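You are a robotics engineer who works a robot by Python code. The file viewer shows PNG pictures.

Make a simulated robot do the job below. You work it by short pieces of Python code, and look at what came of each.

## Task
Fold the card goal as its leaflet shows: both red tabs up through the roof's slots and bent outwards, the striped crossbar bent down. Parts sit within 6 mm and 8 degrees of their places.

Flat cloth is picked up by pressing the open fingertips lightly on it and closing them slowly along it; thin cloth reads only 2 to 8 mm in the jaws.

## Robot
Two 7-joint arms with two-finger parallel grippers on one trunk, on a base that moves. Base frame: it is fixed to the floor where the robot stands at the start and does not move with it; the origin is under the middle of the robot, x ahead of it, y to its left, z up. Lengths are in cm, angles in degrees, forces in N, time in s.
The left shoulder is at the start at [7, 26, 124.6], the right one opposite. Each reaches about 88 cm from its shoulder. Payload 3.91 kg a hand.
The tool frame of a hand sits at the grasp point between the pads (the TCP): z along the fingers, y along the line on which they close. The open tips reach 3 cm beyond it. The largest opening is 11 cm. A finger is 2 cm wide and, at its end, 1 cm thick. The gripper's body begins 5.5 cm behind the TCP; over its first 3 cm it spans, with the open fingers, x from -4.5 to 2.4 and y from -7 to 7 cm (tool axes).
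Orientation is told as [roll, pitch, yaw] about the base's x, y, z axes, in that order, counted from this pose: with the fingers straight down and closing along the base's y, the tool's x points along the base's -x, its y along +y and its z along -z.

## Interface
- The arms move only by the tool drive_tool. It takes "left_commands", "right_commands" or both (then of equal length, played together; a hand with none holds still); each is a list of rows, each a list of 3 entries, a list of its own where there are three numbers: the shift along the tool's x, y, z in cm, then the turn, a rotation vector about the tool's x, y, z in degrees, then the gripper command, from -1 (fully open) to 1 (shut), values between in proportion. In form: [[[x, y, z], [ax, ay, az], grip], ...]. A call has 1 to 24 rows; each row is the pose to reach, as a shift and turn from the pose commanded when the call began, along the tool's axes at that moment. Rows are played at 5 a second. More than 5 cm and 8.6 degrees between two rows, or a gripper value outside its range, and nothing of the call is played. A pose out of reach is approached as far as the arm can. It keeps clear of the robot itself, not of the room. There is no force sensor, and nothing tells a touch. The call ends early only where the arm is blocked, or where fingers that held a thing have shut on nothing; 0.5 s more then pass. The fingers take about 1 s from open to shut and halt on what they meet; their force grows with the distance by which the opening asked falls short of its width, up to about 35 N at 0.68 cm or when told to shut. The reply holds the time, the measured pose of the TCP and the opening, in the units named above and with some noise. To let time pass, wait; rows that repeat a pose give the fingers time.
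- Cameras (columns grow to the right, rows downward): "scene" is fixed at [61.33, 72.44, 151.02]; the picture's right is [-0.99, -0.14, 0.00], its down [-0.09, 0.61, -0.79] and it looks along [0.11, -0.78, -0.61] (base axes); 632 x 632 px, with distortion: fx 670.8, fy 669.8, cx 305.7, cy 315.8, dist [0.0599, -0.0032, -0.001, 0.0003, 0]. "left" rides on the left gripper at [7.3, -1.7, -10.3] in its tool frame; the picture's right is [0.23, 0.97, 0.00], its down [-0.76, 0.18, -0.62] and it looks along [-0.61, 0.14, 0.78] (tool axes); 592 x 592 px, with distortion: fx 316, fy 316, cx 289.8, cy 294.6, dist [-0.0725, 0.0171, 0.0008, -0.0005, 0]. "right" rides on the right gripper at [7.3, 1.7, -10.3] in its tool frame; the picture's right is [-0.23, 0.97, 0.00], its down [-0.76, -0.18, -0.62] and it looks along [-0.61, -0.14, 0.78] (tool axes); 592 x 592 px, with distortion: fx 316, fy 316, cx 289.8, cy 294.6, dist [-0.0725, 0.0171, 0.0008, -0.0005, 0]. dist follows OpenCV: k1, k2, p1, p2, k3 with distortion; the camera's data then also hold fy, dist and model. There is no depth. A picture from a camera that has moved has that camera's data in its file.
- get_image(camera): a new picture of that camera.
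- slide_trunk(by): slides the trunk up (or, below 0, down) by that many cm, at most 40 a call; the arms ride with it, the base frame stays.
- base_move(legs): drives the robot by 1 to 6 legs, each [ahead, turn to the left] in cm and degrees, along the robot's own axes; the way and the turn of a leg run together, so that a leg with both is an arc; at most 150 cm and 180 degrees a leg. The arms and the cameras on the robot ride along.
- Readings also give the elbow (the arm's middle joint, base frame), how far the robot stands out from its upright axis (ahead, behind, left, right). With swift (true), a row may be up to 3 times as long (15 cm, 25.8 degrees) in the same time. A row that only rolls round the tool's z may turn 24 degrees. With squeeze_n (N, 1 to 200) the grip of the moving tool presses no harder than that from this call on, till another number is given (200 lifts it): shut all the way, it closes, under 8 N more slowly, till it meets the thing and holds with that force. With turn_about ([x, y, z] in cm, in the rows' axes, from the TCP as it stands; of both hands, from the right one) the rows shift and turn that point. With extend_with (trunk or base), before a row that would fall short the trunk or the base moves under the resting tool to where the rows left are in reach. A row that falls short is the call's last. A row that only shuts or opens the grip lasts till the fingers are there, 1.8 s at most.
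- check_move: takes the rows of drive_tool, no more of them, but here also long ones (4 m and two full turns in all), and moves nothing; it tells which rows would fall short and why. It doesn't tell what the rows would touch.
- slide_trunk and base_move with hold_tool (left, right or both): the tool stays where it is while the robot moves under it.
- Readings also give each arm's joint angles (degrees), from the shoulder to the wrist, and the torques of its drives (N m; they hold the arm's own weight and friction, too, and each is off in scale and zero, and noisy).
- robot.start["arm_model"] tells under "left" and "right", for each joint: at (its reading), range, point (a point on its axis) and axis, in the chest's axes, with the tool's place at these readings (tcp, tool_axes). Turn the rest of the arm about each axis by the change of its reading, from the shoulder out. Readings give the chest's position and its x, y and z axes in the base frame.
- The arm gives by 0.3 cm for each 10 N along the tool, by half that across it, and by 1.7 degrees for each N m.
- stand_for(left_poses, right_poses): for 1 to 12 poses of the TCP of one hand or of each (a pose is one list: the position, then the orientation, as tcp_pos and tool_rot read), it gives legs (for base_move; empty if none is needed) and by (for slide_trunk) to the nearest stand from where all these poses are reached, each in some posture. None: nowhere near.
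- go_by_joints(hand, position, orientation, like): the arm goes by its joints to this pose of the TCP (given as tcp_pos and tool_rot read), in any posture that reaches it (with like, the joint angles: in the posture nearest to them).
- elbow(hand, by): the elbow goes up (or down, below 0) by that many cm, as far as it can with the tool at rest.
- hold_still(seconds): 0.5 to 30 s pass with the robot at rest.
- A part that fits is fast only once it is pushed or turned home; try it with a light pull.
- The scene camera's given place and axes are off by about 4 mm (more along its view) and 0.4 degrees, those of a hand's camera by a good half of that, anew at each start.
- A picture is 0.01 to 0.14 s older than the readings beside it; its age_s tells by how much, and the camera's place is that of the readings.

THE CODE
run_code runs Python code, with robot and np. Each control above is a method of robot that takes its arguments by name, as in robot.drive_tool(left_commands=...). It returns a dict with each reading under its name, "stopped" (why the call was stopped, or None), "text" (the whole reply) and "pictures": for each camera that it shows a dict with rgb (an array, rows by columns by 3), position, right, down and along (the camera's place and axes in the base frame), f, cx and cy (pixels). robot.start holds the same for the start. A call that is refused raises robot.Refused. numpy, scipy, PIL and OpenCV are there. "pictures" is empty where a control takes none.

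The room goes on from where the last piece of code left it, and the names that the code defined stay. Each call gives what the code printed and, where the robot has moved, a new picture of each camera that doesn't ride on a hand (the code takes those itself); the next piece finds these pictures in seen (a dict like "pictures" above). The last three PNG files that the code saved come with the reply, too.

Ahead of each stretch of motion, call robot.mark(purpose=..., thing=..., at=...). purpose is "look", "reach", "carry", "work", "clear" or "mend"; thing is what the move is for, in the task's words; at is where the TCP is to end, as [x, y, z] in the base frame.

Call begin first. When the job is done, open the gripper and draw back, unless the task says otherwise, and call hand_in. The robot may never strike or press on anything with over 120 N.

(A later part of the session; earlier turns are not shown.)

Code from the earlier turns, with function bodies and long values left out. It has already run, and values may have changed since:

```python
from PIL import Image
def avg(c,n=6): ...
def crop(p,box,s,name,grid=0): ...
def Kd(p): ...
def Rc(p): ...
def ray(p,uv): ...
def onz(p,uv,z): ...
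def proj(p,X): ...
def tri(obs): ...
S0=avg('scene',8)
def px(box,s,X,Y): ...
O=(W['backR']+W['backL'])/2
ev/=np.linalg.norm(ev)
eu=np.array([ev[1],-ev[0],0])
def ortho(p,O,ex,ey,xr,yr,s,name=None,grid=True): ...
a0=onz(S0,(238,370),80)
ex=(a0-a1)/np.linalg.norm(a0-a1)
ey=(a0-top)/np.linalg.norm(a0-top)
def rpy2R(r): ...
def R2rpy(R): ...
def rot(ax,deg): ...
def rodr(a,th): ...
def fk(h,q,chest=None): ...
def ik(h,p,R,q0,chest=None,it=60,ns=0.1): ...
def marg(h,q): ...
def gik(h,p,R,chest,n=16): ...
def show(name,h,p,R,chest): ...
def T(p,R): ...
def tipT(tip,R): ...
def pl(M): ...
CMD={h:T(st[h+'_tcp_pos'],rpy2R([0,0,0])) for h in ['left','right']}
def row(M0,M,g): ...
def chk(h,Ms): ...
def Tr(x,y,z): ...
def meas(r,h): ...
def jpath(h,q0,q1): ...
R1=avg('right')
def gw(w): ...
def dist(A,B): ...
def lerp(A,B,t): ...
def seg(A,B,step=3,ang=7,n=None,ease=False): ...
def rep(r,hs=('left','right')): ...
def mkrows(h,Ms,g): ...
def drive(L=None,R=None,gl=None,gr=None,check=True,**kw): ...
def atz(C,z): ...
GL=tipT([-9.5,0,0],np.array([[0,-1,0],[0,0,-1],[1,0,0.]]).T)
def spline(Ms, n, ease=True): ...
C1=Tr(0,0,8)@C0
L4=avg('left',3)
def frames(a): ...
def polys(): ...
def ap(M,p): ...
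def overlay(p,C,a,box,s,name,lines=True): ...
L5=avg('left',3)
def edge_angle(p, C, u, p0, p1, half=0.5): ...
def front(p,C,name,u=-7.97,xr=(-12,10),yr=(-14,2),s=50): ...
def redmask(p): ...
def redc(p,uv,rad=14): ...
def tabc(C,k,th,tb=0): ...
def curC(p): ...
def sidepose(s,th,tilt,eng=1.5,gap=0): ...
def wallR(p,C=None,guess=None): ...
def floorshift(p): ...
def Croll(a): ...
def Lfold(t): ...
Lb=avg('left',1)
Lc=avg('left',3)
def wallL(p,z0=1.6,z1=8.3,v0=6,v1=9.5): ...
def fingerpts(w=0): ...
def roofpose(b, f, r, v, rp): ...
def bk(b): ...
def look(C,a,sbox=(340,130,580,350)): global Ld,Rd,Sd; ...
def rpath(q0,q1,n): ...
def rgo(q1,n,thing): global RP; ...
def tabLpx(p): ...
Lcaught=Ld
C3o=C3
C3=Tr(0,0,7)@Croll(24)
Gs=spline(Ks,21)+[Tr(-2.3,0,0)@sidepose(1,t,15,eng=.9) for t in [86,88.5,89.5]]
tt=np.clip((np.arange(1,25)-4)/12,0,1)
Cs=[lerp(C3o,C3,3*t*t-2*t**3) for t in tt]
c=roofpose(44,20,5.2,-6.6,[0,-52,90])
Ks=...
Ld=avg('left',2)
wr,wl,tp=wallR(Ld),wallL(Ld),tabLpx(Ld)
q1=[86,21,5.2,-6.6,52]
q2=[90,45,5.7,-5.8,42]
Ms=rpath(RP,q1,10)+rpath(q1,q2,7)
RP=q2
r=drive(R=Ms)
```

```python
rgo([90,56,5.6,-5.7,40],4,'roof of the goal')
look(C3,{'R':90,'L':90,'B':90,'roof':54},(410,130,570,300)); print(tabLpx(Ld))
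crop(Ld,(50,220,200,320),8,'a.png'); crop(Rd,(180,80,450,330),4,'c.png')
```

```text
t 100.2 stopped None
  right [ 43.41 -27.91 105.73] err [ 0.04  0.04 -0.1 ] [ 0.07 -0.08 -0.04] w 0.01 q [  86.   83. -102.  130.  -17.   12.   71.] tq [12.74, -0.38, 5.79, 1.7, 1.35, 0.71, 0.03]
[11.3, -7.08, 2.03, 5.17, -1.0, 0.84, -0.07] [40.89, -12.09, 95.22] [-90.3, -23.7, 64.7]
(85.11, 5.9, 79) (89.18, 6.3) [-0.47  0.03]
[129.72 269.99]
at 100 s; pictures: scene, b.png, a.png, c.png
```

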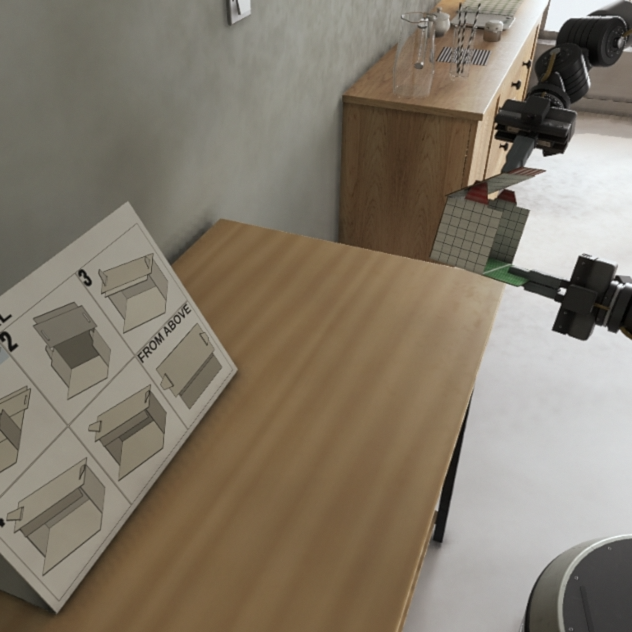

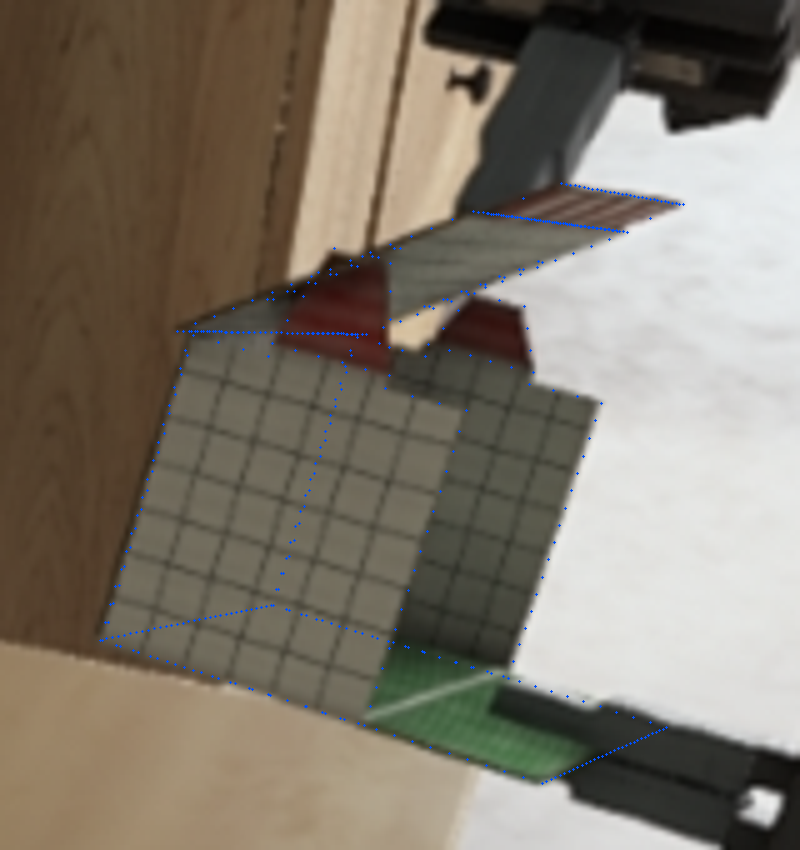

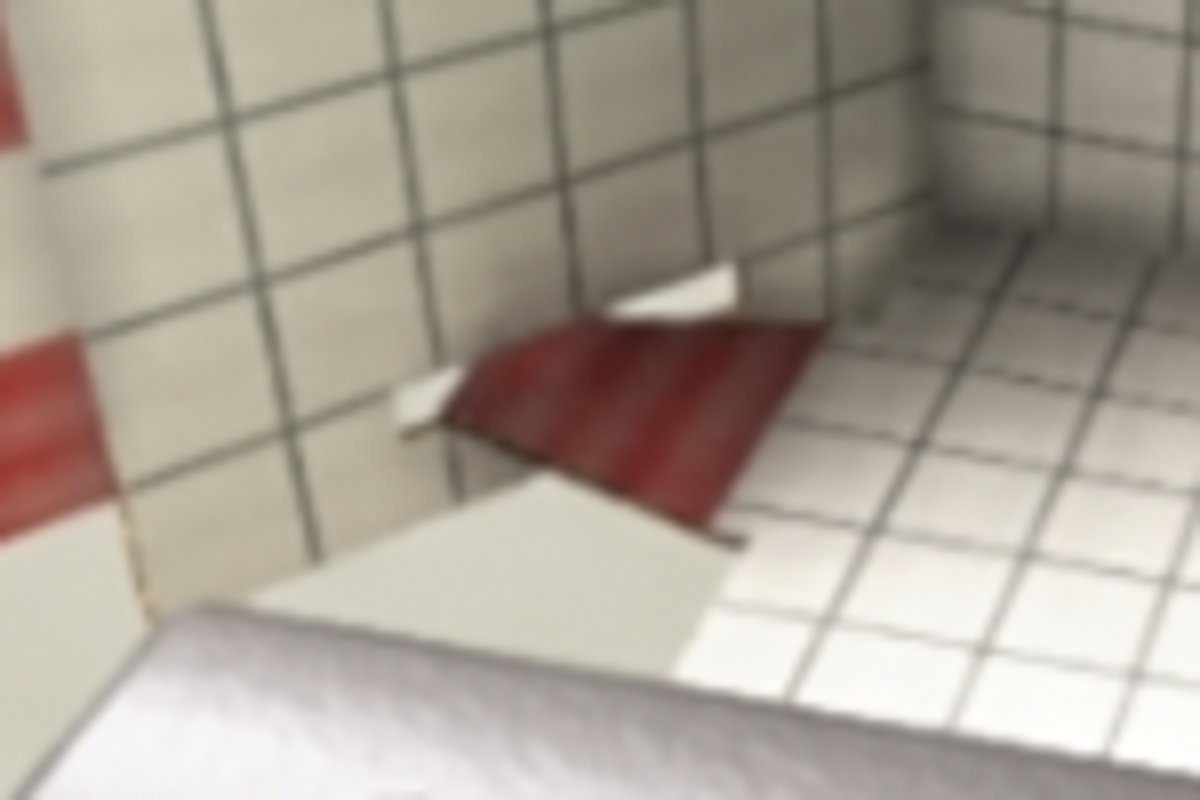

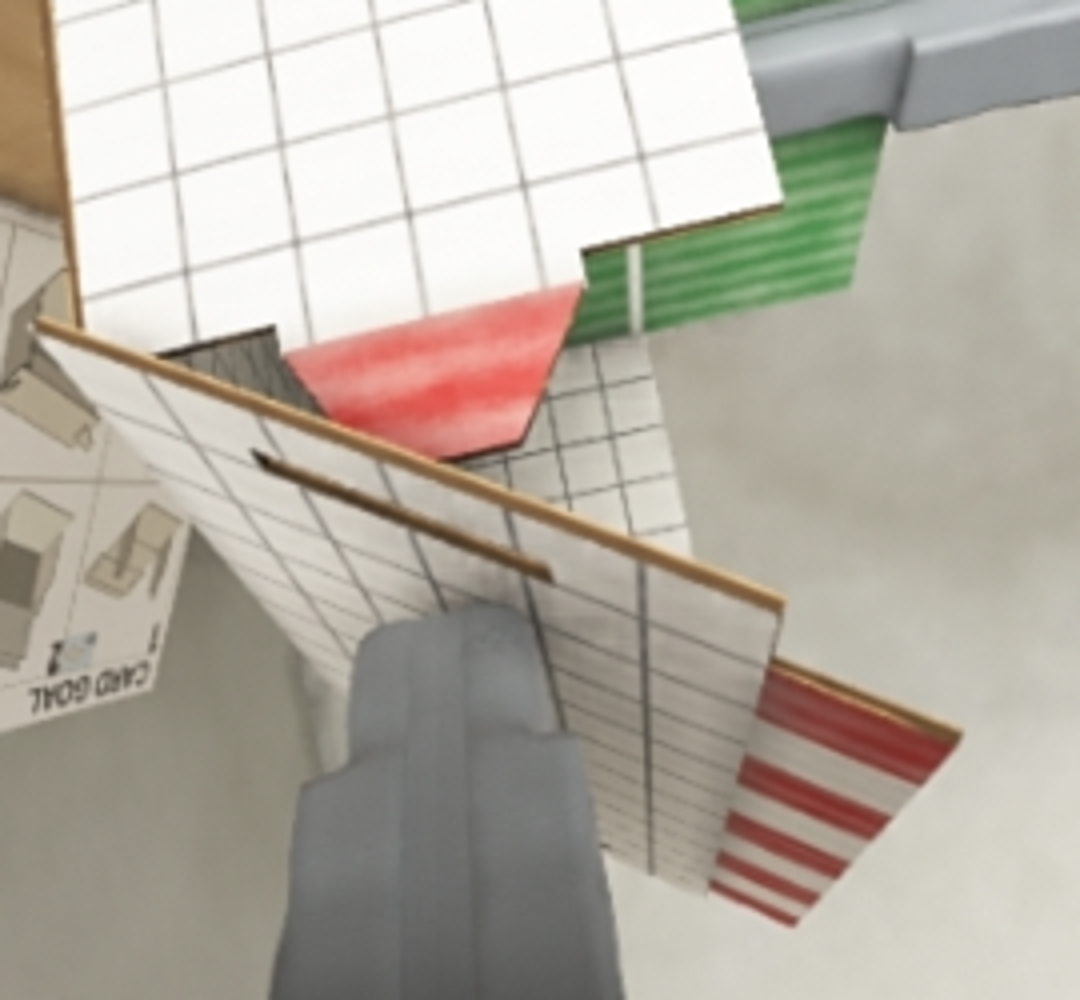

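```python
front(Ld,curC(Ld),'a.png',xr=(4,9),yr=(-9,1.5),s=100)
rgo([90,62,5.5,-5.6,38],3,'roof of the goal')
look(C3,{'R':90,'L':90,'B':90,'roof':60},(410,130,570,300))
front(Ld,curC(Ld),'a.png',xr=(4,9),yr=(-9,1.5),s=100); crop(Rd,(180,80,450,330),4,'c.png')
```

```text
t 101.2 stopped None
  right [ 43.38 -27.59 105.47] err [ 0.1  -0.07  0.  ] [-0.11 -0.    0.36] w 0.01 q [  86.   82. -102.  130.  -20.   10.   72.] tq [13.41, -0.93, 5.55, 1.35, 1.37, 0.72, -0.08]
[10.84, -7.47, 1.67, 5.41, -1.19, 0.95, -0.09] [40.91, -12.04, 95.2] [-90.1, -23.9, 64.6]
(85.35, 5.9, 56) (89.28, 6.3) [-0.35 -0.3 ]
at 101 s; pictures: scene, b.png, a.png, c.png
```

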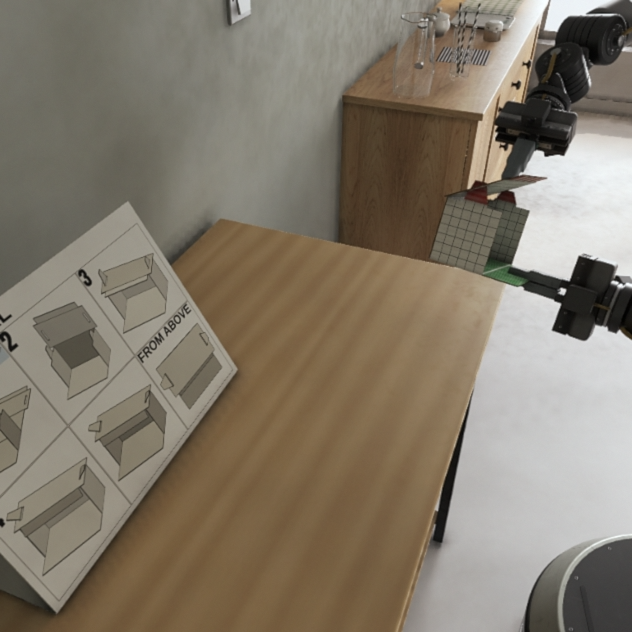

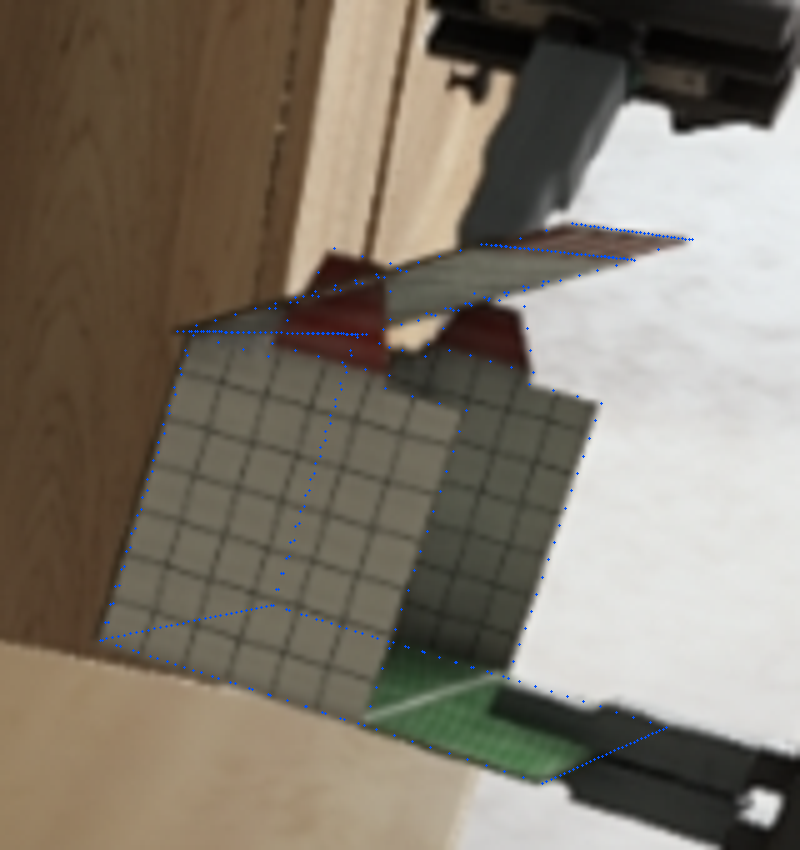

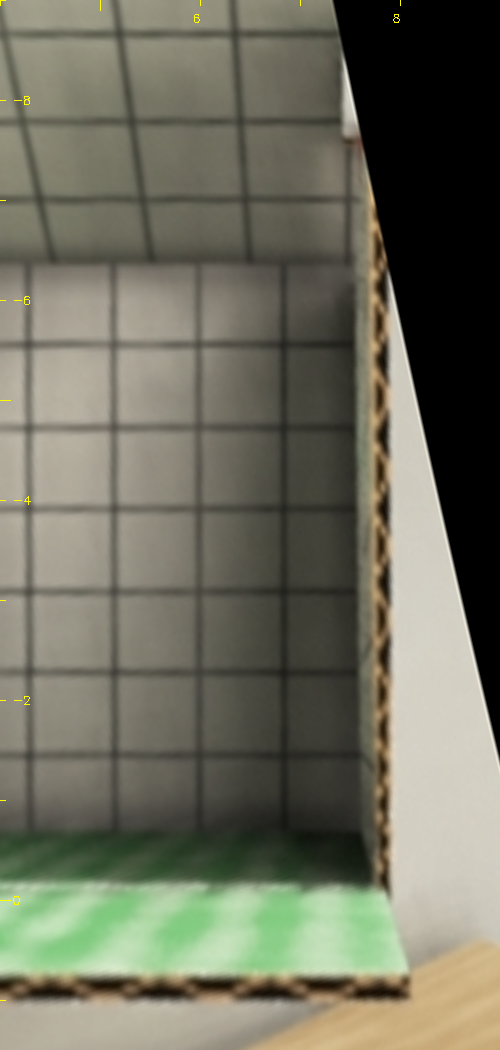

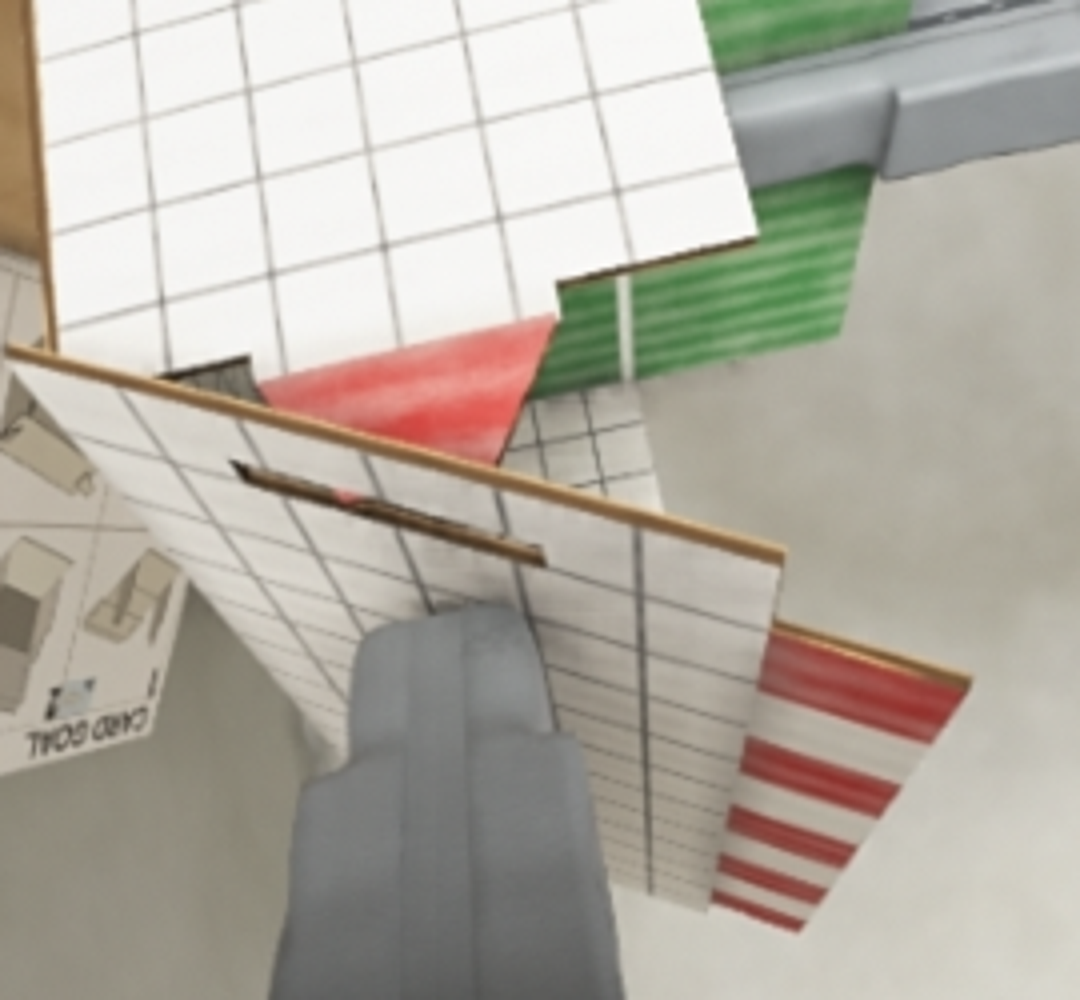

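```python
rgo([90,89,4.4,-5.3,25],8,'roof of the goal')
look(C3,{'R':90,'L':90,'B':90,'roof':88},(410,130,570,300))
front(Ld,curC(Ld),'a.png'); crop(Rd,(180,80,450,330),4,'c.png')
```

```text
t 103.1 stopped None
  right [ 43.55 -25.81 103.57] err [ 0.01 -0.1  -0.15] [ 0.09 -0.04  0.05] w 0.01 q [  92.   75. -102.  132.  -34.    2.   80.] tq [16.39, -1.84, 5.58, 0.07, 1.17, 0.13, 0.01]
[12.44, -7.22, 1.25, 6.07, -1.63, 1.28, 0.06] [40.93, -12.13, 95.22] [-89.7, -24.1, 64.7]
(84.47, 5.9, 91) (89.66, 6.3) [0.11 0.48]
at 103 s; pictures: scene, b.png, a.png, c.png
```

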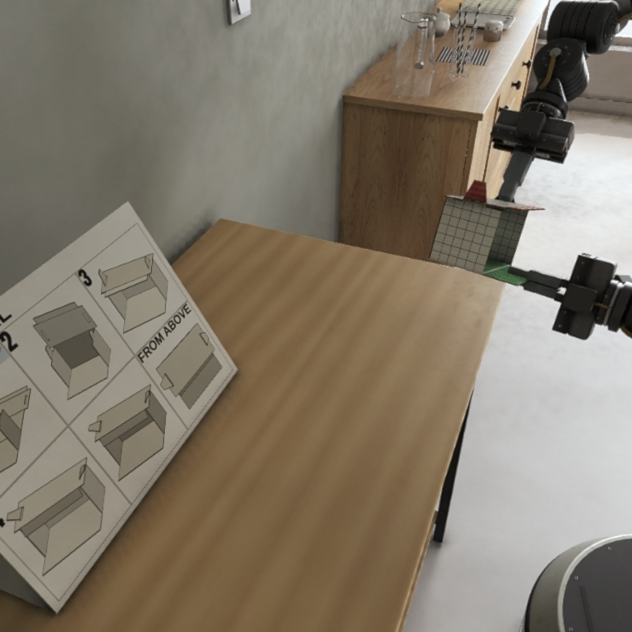

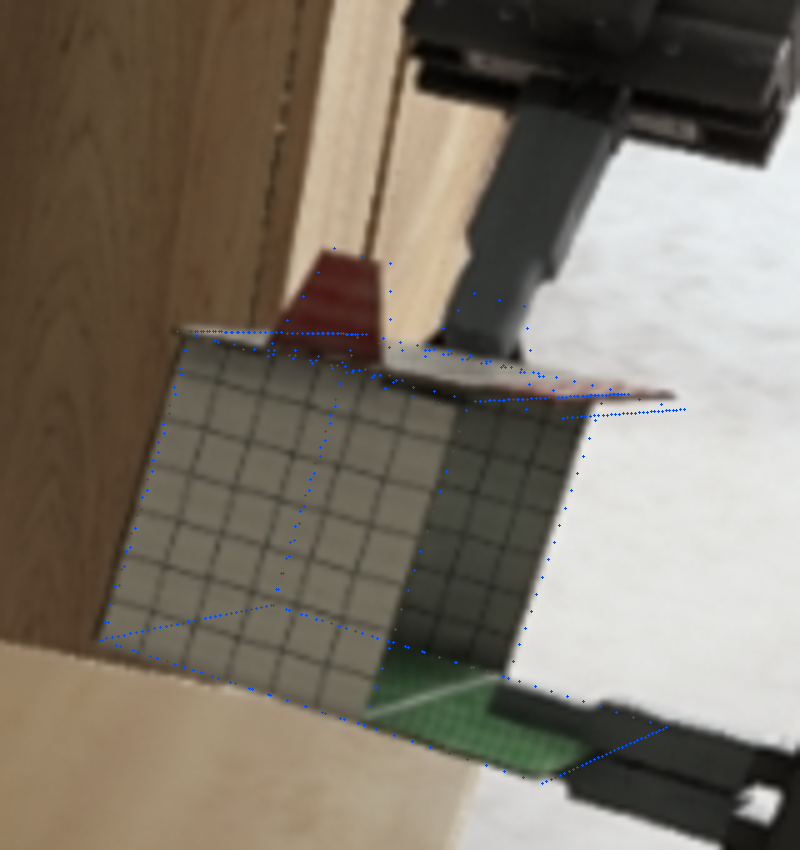

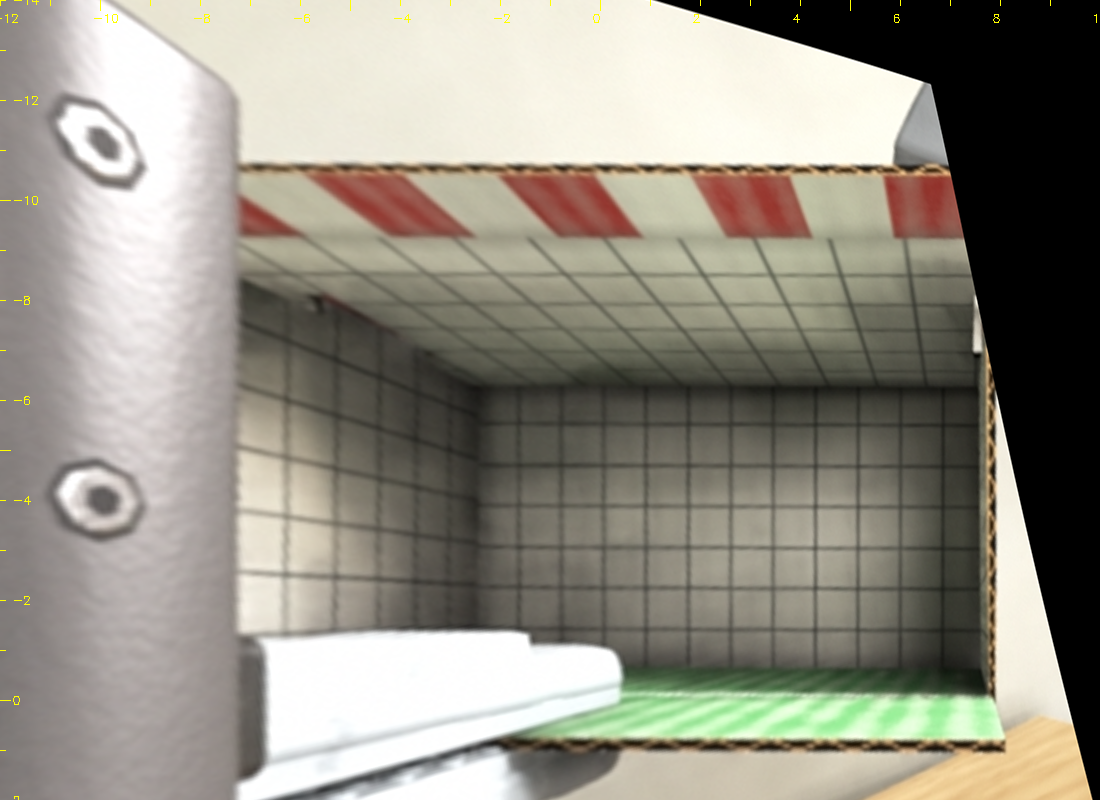

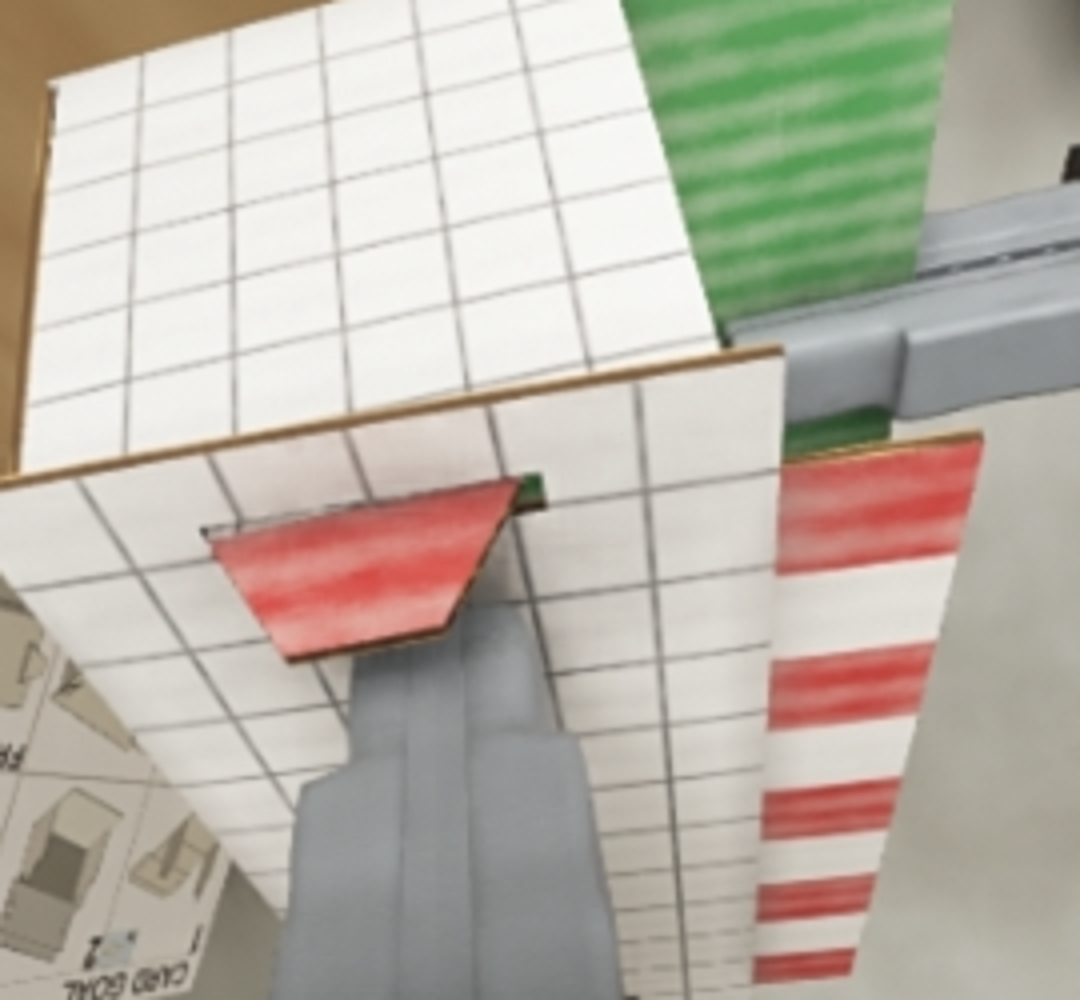

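```python
ortho(S0,a0,ex,ey,(-15,0),(-12,-1),80,'a.png');ortho(S0,a0,ex,ey,(-42,-28),(-13,-1),90,'b.png');ortho(S0,a0,ex,ey,(-15,0),(-27,-14),80,'c.png');
```

```text
at 103 s; pictures: a.png, b.png, c.png
```

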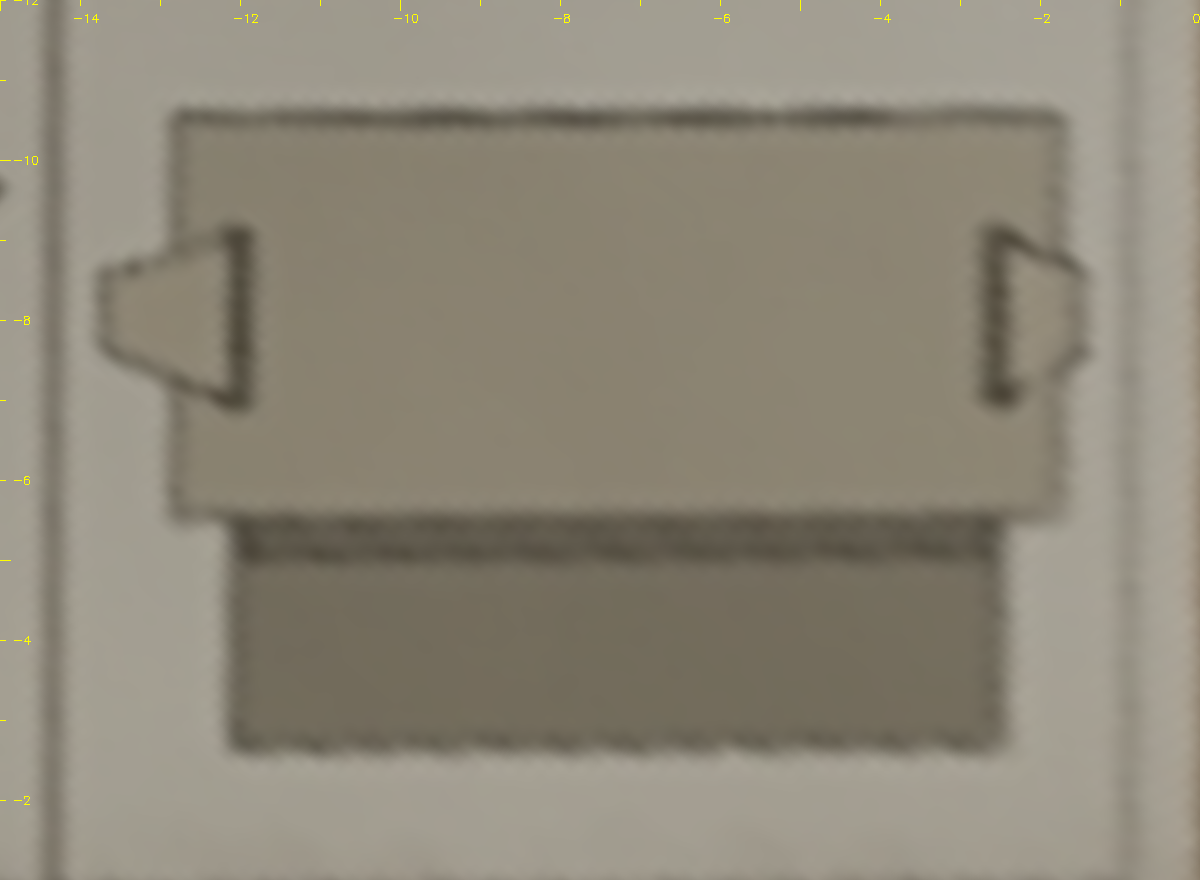

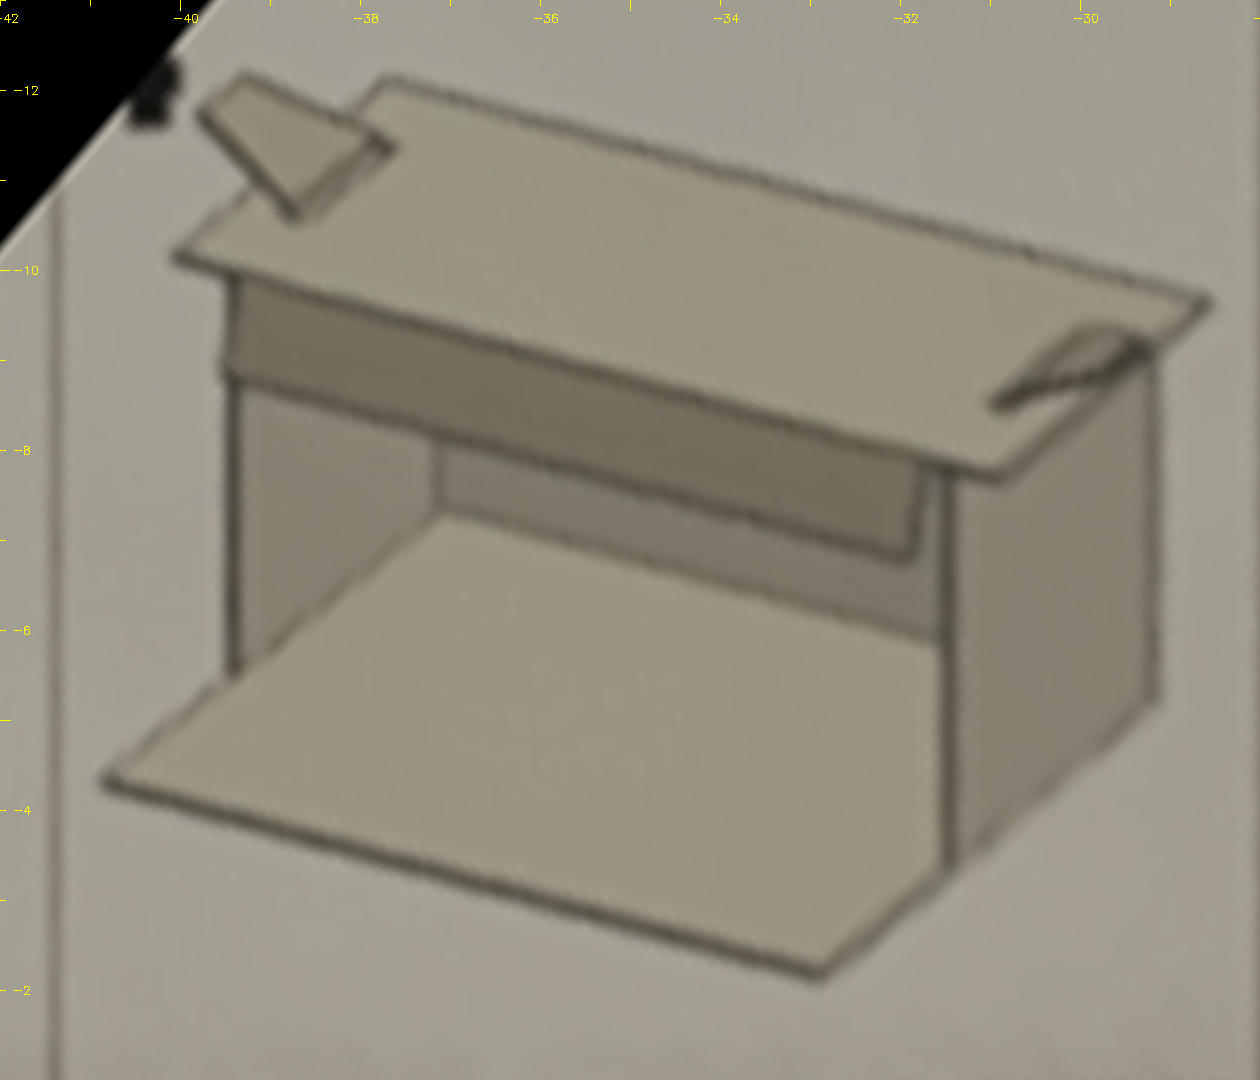

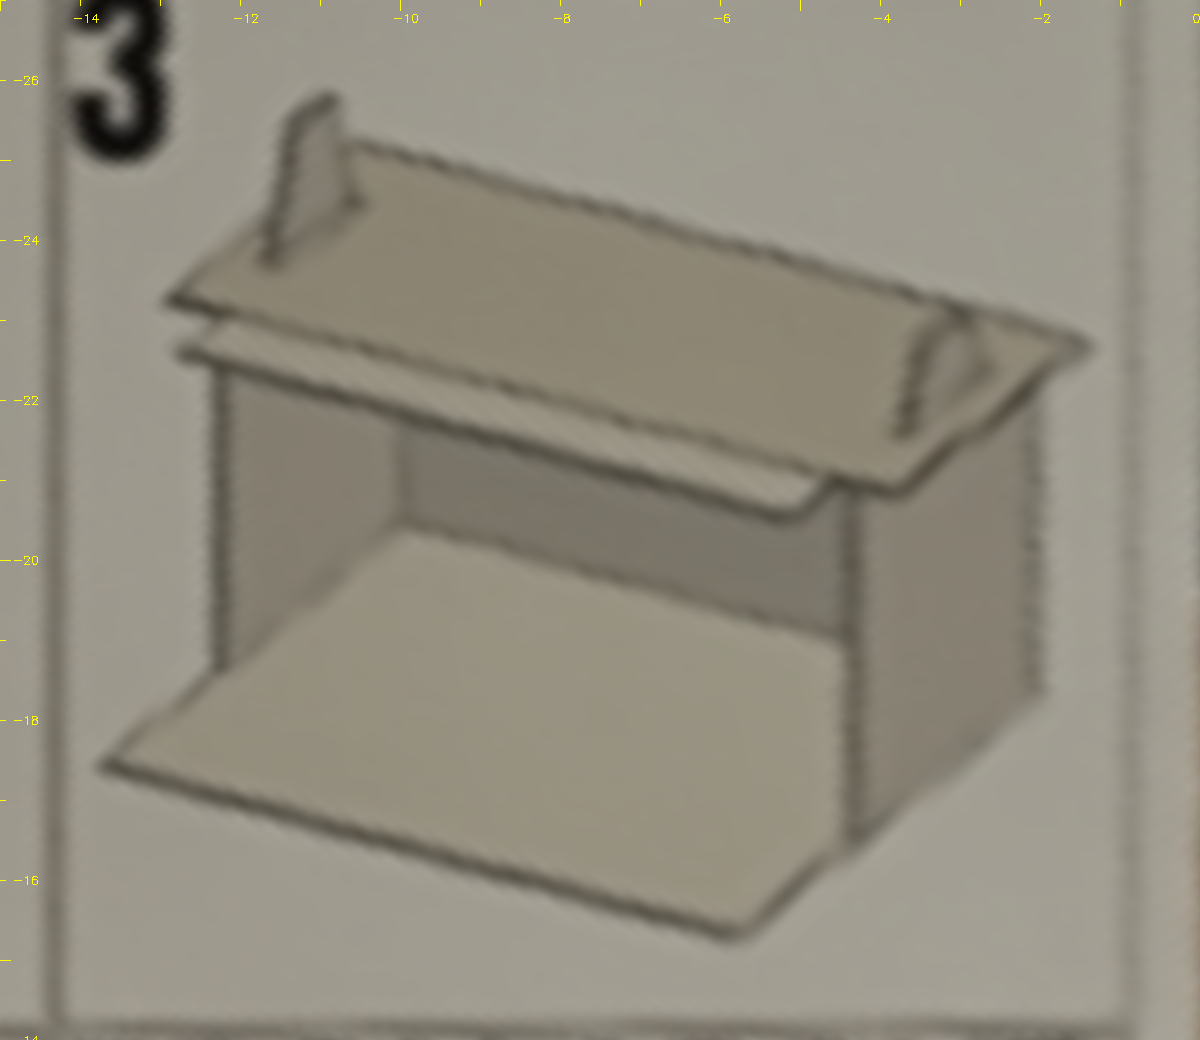

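```python
def cornerpose(s,v,z,tilt,u=-3.95):
    # fingers lean outward on side s by tilt; their lower (outer) tip corner at (v,z)
    R=rpy2R([0,s*tilt,90]); return T(np.array([u,s*v,z])-R@np.array([-s,0,3.]),R)
def tabpose(s,psi,r,tilt):
    a=np.radians(psi); return cornerpose(s,8.12+r*np.sin(a)-.08*np.cos(a),9.35+r*np.cos(a)+.08*np.sin(a),tilt)
Gs=[cornerpose(-1,6.6,9.25,28,-4.25),cornerpose(-1,7.1,9.3,31,-4.1),cornerpose(-1,7.6,9.4,34),cornerpose(-1,8.05,9.7,35),cornerpose(-1,8.5,10.15,35)]+[tabpose(-1,p,1.25,35) for p in [38,55,70,82]]
robot.mark(purpose='work',thing='right red tab',at=pl(C3@Gs[-1])[:3]); r=drive(R=[C3@G for G in Gs]); print(r['left_joint torques'],r['left_tcp_pos'],r['left_tool_rot'])
look(C3,{'R':90,'L':90,'B':90,'roof':88,'tR':82},(410,130,570,300))
front(Ld,curC(Ld),'a.png'); overlay(Rd,C3,{'R':90,'L':90,'B':90,'roof':88,'tR':82},(160,80,450,330),4,'c.png')
```

```text
t 105.2 stopped None
  right [ 42.5  -29.15 102.4 ] err [ 0.1  -0.12 -0.09] [0.31 0.19 0.26] w 0.01 q [  84.   83. -104.  129.  -20.   11.   68.] tq [11.84, 1.89, 4.69, 0.47, 0.79, 0.21, -0.05]
[11.65, -7.5, 2.39, 6.26, -0.35, 1.76, 0.39] [41.02, -12.32, 95.13] [-89.6, -24.6, 64.3]
(100.94, 8.5, 49) (90.29, 6.29) [1.28 0.25]
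at 105 s; pictures: scene, b.png, a.png, c.png
```

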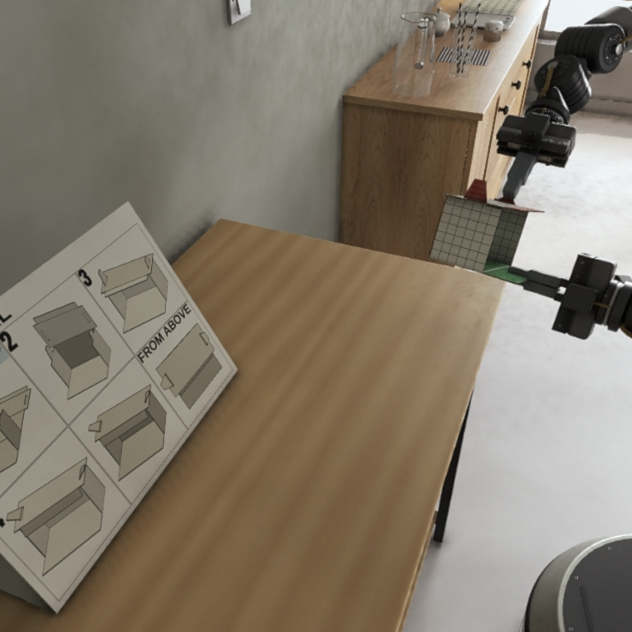

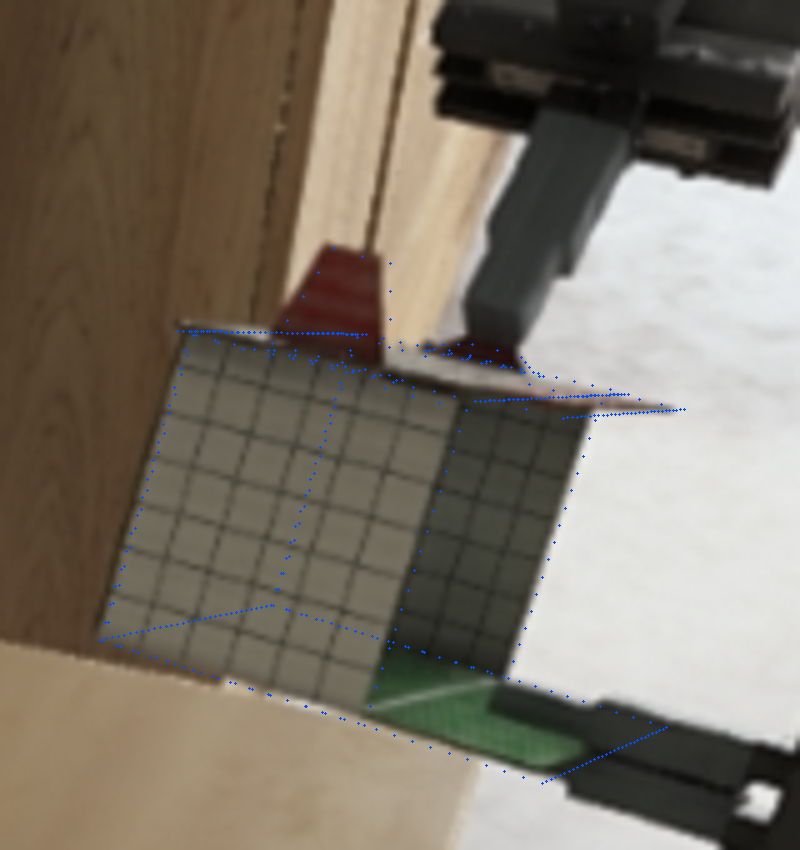

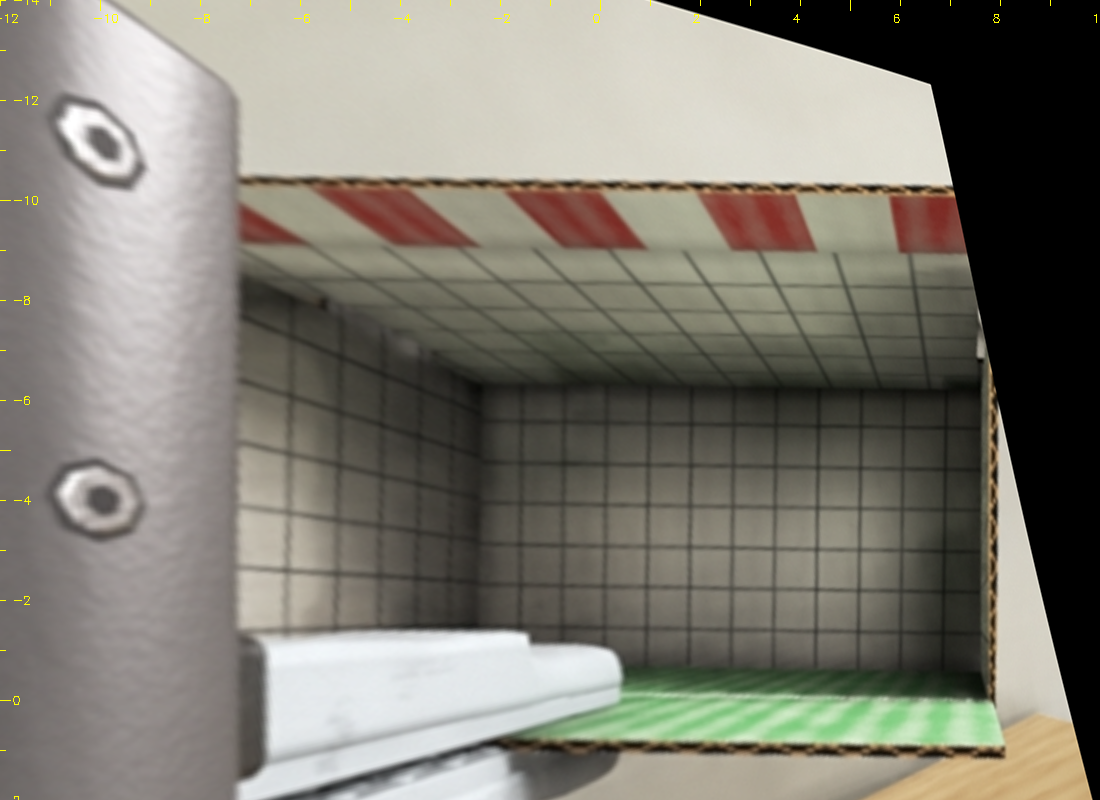

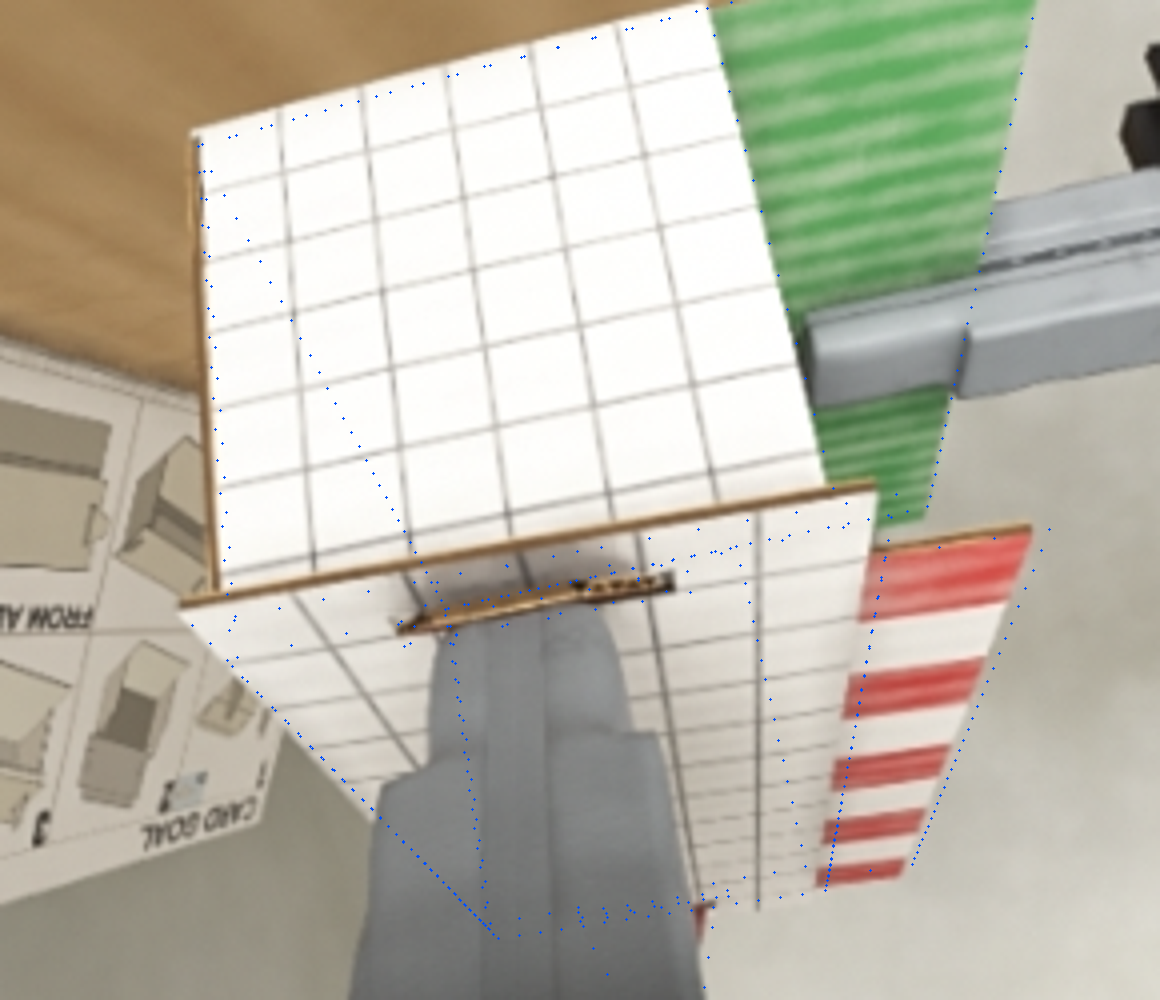

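```python
Gs=[cornerpose(-1,9.4,z,35) for z in [9.35,9.1]]
r=drive(R=[C3@G for G in Gs]); print(r['left_joint torques'],r['left_tcp_pos'],r['left_tool_rot'])
look(C3,{'R':90,'L':90,'B':90,'roof':90,'tR':82},(410,130,570,300))
front(Ld,curC(Ld),'a.png'); crop(Rd,(220,160,380,290),7,'c.png')
```

```text
t 106.1 stopped None
  right [ 42.43 -28.91 102.09] err [-0.04 -0.02  0.08] [0.16 0.1  0.11] w 0.01 q [  83.   83. -104.  129.  -19.   10.   68.] tq [12.29, 1.13, 4.61, 0.9, 1.01, 0.09, -0.02]
[11.61, -7.08, 1.86, 6.36, -0.98, 1.64, 0.37] [41.0, -12.31, 95.14] [-89.6, -24.5, 64.5]
(84.25, 5.9, 110) (90.04, 6.29) [1.  0.2]
at 107 s; pictures: scene, b.png, a.png, c.png
```

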